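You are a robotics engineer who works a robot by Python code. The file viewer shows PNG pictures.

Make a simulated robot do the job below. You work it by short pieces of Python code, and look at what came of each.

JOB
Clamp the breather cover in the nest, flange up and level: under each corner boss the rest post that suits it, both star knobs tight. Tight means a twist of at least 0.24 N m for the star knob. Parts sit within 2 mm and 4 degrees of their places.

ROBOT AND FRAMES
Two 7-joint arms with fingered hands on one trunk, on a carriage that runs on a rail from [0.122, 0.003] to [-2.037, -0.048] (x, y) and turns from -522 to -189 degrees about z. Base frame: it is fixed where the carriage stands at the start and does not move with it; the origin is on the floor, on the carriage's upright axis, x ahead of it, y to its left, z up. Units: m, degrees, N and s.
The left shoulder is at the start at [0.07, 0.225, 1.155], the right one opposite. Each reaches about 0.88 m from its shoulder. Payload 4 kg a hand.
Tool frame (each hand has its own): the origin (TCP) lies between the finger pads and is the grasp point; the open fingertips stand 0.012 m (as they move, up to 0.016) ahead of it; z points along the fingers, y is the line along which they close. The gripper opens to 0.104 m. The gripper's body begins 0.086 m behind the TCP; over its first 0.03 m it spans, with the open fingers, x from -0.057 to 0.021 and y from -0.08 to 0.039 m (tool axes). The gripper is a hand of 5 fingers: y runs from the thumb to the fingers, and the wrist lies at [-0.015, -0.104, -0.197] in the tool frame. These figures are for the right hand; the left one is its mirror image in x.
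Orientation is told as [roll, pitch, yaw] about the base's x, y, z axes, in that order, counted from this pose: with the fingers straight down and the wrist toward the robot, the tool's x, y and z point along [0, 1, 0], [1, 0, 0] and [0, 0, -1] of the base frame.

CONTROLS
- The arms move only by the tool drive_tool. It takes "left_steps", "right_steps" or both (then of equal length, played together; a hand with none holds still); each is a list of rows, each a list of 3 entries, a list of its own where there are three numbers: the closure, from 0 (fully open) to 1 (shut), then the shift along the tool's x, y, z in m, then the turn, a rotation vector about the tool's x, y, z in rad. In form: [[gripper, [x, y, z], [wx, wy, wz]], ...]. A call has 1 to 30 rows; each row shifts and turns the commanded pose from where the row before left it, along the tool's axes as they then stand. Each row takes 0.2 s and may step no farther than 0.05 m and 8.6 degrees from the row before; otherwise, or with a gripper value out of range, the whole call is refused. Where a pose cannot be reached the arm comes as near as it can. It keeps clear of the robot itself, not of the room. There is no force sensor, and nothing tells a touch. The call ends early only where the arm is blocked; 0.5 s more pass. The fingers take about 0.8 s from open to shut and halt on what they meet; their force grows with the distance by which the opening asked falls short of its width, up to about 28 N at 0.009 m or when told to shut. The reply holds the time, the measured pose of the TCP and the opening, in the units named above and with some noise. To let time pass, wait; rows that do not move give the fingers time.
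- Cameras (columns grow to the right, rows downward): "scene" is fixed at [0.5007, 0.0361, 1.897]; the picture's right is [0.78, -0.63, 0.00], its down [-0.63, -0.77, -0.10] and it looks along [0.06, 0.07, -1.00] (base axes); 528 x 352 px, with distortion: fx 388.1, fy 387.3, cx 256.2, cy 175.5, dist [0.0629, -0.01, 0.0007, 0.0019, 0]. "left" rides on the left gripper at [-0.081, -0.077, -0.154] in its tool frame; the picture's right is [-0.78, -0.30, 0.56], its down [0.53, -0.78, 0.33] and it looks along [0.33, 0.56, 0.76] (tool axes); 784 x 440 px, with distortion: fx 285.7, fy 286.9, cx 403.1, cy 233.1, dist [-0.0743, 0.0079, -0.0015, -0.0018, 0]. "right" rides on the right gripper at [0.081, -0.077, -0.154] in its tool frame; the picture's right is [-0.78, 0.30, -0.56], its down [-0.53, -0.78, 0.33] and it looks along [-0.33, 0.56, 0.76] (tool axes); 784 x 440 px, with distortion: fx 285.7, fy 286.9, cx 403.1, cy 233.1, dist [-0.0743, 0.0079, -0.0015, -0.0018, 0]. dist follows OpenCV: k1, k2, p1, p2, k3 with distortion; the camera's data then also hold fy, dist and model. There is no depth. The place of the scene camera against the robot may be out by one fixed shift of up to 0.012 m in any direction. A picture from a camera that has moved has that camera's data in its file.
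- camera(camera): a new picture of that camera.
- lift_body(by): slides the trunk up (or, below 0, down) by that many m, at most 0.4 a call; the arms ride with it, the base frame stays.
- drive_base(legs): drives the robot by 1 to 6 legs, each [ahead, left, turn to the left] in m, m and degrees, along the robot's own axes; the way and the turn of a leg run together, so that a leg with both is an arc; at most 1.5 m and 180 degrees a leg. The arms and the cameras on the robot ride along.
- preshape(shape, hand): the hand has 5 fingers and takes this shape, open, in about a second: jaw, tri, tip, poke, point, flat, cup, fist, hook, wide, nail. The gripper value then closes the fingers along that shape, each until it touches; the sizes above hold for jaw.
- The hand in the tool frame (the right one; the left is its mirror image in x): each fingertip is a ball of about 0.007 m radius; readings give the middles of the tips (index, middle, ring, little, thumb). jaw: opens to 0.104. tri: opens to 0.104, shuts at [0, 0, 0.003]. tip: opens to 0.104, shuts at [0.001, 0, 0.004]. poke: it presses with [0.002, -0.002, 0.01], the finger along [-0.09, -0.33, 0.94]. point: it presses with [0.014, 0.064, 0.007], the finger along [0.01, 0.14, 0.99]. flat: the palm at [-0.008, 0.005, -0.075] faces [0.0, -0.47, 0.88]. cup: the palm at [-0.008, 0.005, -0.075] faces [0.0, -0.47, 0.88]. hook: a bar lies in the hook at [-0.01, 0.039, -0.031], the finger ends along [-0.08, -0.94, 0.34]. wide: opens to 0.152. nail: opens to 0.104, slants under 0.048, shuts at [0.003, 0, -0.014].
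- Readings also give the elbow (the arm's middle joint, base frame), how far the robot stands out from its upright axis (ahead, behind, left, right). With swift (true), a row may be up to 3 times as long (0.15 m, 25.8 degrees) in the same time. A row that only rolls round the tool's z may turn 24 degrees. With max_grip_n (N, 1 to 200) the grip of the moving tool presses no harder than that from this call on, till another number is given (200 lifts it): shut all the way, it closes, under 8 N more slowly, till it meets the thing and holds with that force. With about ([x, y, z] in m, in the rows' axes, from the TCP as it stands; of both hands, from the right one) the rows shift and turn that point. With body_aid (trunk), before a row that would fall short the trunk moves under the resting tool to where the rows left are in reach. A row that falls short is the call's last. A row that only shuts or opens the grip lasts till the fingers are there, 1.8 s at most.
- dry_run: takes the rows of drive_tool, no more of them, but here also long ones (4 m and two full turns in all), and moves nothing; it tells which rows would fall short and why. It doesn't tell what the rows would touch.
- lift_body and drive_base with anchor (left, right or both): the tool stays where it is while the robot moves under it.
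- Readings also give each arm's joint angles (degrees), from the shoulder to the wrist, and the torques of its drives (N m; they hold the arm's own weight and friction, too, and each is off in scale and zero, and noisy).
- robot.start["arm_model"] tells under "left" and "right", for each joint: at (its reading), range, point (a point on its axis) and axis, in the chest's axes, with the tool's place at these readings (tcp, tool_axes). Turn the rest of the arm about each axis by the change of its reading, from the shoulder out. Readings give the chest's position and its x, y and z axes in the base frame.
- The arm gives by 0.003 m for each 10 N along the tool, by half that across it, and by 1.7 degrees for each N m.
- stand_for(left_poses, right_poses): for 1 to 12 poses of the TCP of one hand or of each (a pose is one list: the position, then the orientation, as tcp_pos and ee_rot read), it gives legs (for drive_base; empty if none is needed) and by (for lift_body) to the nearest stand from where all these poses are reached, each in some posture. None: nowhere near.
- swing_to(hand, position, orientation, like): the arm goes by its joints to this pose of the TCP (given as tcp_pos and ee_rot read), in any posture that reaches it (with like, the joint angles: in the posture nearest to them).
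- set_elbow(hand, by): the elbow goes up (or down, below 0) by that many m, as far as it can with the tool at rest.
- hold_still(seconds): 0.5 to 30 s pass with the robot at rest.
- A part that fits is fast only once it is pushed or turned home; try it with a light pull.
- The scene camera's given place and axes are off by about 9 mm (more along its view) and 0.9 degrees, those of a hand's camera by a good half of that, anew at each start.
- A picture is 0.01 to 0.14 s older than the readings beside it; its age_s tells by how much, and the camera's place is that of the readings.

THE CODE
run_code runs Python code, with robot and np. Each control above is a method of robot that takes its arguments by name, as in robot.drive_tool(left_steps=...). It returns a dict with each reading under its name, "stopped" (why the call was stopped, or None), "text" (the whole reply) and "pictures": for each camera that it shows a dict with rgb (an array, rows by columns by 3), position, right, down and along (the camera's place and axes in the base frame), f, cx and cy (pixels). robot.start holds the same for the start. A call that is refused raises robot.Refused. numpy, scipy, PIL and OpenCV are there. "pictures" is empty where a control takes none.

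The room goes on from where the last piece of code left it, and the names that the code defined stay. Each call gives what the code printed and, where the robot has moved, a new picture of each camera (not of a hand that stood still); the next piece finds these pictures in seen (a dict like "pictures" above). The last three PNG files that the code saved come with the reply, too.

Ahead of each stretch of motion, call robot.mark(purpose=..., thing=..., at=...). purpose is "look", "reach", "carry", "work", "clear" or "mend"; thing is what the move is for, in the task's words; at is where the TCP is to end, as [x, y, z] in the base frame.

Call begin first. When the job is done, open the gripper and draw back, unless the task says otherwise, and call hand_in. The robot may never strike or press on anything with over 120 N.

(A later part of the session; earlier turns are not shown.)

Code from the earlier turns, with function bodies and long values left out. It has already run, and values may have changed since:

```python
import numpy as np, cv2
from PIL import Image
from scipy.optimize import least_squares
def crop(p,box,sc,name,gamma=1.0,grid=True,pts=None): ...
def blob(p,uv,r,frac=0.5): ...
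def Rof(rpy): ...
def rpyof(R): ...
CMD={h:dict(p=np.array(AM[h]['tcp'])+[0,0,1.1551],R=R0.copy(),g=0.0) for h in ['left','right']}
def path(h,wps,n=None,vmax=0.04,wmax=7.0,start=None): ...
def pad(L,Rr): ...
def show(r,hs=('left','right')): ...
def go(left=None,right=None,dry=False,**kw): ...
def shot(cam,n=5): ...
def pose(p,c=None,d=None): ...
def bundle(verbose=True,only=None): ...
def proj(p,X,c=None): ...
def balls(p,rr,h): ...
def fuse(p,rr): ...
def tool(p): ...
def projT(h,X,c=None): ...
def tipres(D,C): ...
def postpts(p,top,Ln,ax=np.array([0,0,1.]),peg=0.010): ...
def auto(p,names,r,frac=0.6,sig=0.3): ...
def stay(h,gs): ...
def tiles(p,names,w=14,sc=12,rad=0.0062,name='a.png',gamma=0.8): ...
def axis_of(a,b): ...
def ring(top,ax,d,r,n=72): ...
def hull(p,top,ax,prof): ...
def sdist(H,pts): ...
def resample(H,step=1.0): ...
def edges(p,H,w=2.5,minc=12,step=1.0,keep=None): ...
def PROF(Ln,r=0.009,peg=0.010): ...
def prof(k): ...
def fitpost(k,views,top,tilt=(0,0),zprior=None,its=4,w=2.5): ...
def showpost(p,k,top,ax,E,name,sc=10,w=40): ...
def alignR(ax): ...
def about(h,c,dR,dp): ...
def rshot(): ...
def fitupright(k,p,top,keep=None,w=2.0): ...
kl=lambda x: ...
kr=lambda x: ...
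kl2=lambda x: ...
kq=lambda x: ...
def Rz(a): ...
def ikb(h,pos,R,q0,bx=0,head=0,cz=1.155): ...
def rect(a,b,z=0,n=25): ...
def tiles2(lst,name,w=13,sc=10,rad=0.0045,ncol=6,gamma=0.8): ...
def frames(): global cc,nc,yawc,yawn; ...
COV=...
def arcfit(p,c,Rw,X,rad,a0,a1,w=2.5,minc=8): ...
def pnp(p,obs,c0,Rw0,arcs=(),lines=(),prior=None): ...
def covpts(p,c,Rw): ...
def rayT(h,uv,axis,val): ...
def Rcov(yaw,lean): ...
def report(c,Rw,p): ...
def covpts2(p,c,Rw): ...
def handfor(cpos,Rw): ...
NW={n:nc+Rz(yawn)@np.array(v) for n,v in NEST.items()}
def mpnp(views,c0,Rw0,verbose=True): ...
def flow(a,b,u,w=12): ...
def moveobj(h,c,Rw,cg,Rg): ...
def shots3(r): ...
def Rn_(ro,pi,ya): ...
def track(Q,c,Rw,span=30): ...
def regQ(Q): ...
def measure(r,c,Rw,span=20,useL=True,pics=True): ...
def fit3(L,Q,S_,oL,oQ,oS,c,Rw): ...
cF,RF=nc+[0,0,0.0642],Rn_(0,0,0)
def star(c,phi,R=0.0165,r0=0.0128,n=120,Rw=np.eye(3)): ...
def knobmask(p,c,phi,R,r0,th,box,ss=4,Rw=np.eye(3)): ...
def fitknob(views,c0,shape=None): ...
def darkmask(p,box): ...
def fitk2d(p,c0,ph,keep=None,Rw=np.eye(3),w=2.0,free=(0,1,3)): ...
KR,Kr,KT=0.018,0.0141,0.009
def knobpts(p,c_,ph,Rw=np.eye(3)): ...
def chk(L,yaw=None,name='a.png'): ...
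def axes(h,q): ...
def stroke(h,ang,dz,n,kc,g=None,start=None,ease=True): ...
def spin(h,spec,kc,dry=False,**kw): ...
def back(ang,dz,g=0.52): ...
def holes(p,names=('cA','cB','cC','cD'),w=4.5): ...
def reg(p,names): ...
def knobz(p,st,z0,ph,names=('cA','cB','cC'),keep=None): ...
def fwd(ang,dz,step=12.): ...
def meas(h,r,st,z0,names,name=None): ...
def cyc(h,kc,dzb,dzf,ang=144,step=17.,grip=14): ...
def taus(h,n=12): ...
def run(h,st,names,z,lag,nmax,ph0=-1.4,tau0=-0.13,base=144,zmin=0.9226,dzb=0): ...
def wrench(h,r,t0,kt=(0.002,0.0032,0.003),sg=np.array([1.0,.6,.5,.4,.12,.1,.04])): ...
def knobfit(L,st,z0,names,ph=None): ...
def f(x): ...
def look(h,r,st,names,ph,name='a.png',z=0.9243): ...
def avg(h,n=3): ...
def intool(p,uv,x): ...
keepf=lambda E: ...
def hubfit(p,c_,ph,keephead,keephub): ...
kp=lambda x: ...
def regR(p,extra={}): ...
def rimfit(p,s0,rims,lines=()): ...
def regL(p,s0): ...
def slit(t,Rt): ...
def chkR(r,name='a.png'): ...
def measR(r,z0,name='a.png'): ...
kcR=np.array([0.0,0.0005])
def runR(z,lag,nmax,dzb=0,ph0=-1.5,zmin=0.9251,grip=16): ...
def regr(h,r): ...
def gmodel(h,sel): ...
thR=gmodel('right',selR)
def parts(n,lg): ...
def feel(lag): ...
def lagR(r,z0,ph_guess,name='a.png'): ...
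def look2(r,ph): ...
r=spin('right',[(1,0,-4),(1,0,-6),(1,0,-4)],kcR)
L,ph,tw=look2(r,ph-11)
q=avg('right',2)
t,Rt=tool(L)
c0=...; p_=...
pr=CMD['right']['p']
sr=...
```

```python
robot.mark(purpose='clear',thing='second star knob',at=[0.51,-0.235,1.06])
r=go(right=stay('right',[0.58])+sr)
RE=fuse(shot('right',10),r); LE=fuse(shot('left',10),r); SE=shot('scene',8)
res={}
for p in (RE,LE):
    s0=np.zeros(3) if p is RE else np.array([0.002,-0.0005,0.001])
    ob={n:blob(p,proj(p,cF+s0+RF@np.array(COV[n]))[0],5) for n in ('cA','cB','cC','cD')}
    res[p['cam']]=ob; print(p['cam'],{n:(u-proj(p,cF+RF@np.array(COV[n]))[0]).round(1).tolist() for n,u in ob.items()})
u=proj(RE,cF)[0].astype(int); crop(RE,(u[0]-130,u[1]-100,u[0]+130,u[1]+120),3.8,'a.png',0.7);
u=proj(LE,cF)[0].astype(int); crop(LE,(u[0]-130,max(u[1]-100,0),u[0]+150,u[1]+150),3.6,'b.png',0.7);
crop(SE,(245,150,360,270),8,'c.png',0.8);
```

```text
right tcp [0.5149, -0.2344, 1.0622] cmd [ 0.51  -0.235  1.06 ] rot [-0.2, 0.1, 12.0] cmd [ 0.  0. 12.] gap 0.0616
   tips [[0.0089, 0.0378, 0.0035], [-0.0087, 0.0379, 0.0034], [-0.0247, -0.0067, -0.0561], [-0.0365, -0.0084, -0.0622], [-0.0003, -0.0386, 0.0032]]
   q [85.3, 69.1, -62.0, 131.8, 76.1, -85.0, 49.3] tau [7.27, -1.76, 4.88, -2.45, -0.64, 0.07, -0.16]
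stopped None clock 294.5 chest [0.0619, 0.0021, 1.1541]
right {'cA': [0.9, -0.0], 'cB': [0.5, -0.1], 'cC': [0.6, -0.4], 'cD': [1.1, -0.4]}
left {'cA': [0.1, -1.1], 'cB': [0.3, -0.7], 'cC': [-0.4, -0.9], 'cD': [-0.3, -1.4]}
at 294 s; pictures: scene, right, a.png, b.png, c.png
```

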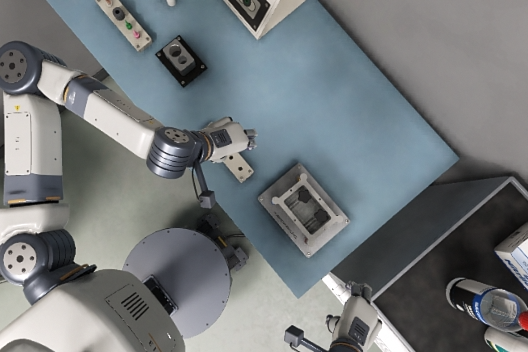

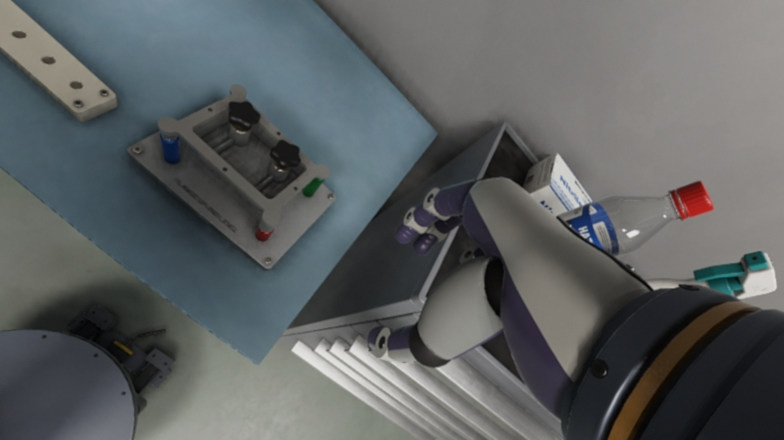

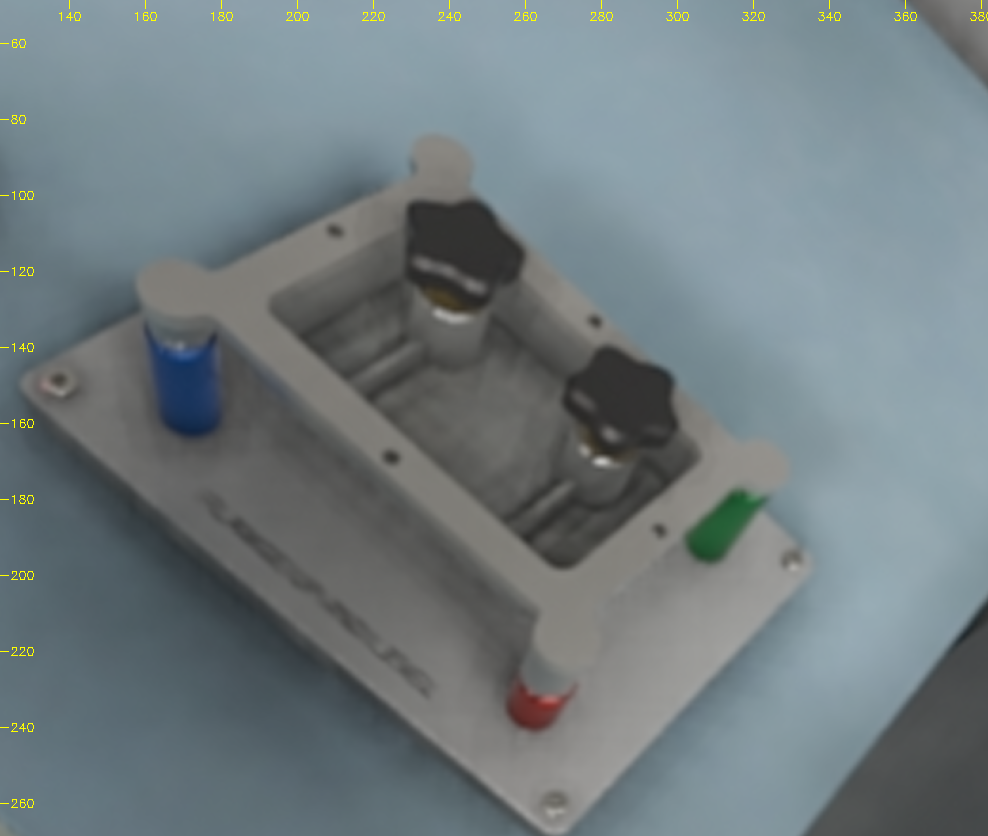

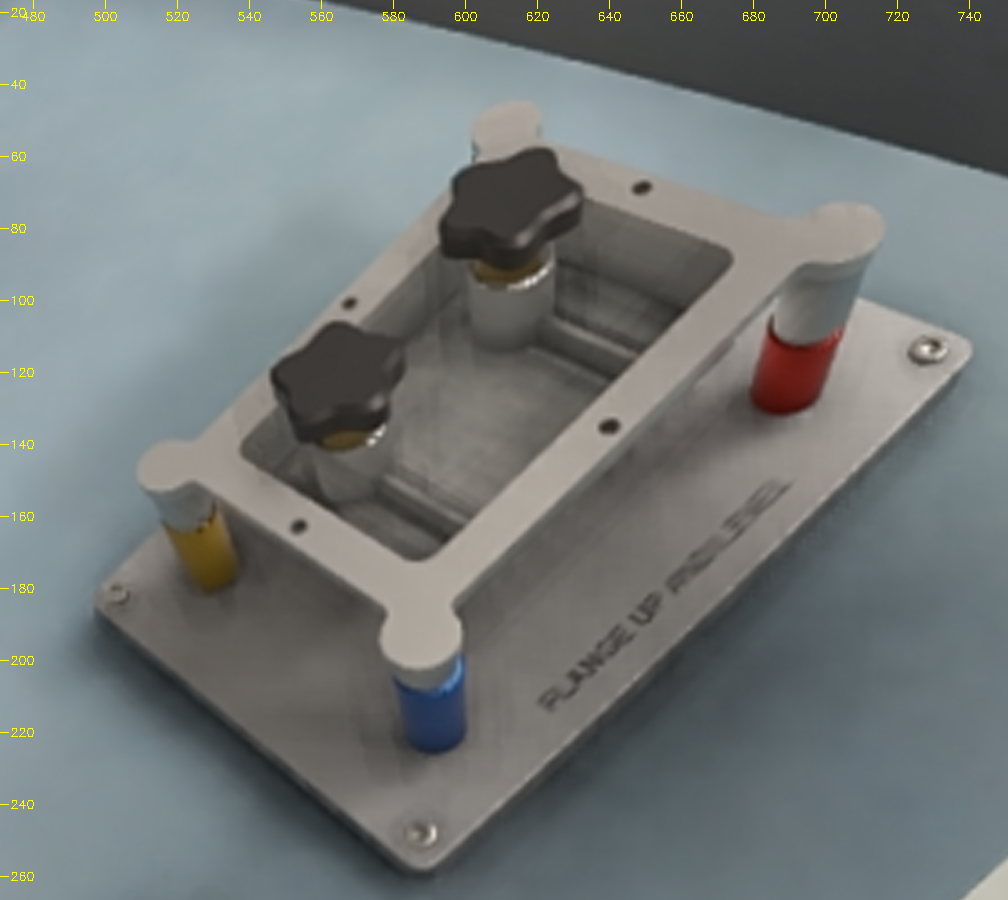

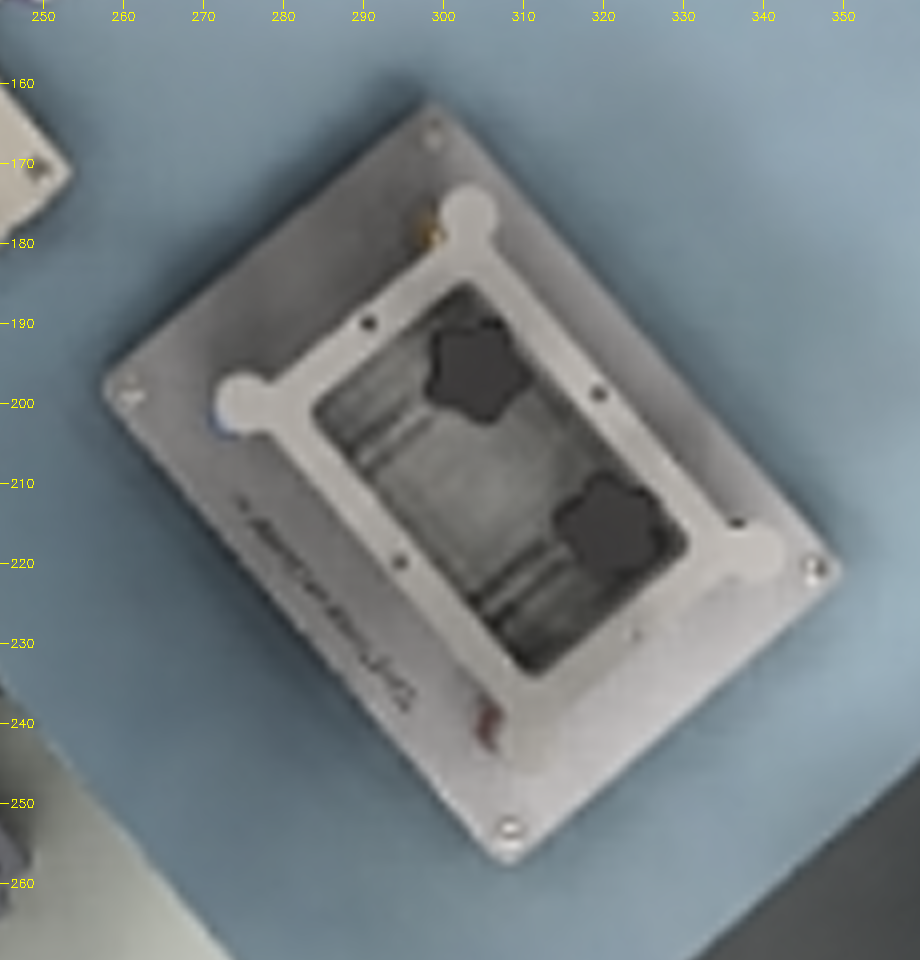

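```python
c,Rw=mpnp([(RE,res['right'],0.3),(LE,res['left'],0.3)],cF,RF)
for p in (RE,LE):
    ob=res[p['cam']]
    o=least_squares(lambda x: np.r_[np.concatenate([proj(p,cF+x+RF@np.array(COV[n]))[0]-u for n,u in ob.items()]),x/0.002*0.3],np.zeros(3),x_scale=1e-3); s_=o.x
    for st,ph in (('sL',28),('sR',63)):
        k_=fitk2d(p,np.r_[NW[st][:2],0.9242]+s_,ph,free=(2,3)); print('   ',p['cam'],st,'top over flange mm %.1f  phi %.1f'%((k_[0][2]-s_[2]-cF[2])*1000,k_[1]))
S0=robot.start['pictures']['scene']['rgb']
Image.fromarray(np.vstack([np.asarray(S0).astype(np.uint8),np.clip(SE['rgb'],0,255).astype(np.uint8)])).resize((792,1056)).save('a.png')
```

```text
cover in nest frame (mm) [ 0.6 -0.6 64.8] rpy [ 0.15  0.04 -0.35] sd [0.16 0.13 0.24] [0.28 0.36 0.14]
   right {'cA': [-0.0, 0.0], 'cB': [0.0, 0.2], 'cC': [0.1, 0.0], 'cD': [-0.0, -0.1]}
   left {'cA': [-0.0, -0.0], 'cB': [-0.0, -0.1], 'cC': [0.1, -0.0], 'cD': [-0.2, 0.2]}
knob [ 0.6183 -0.0181  0.9248] phi 28.0 tilt [0. 0.] res 0.02 0.2 83
    right sL top over flange mm 23.6  phi 28.0
knob [ 0.6199 -0.0823  0.9245] phi 64.5 tilt [0. 0.] res 0.19 0.2 92
    right sR top over flange mm 23.3  phi 64.5
knob [ 0.6183 -0.0186  0.9244] phi 28.0 tilt [0. 0.] res 0.08 0.16 111
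    left sL top over flange mm 23.3  phi 28.0
knob [ 0.6199 -0.0828  0.9242] phi 64.1 tilt [0. 0.] res 0.12 0.21 108
    left sR top over flange mm 23.2  phi 64.1
at 294 s; pictures: a.png
```

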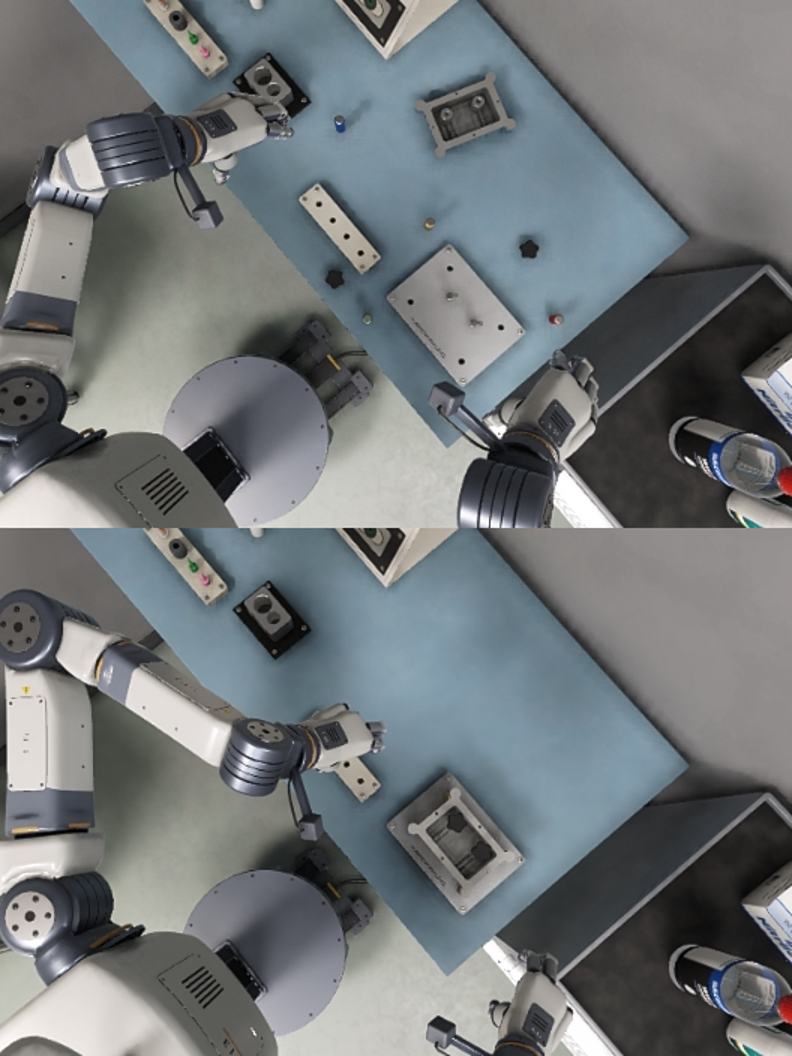

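Request:
hand_in()

```text
Handed in.
```

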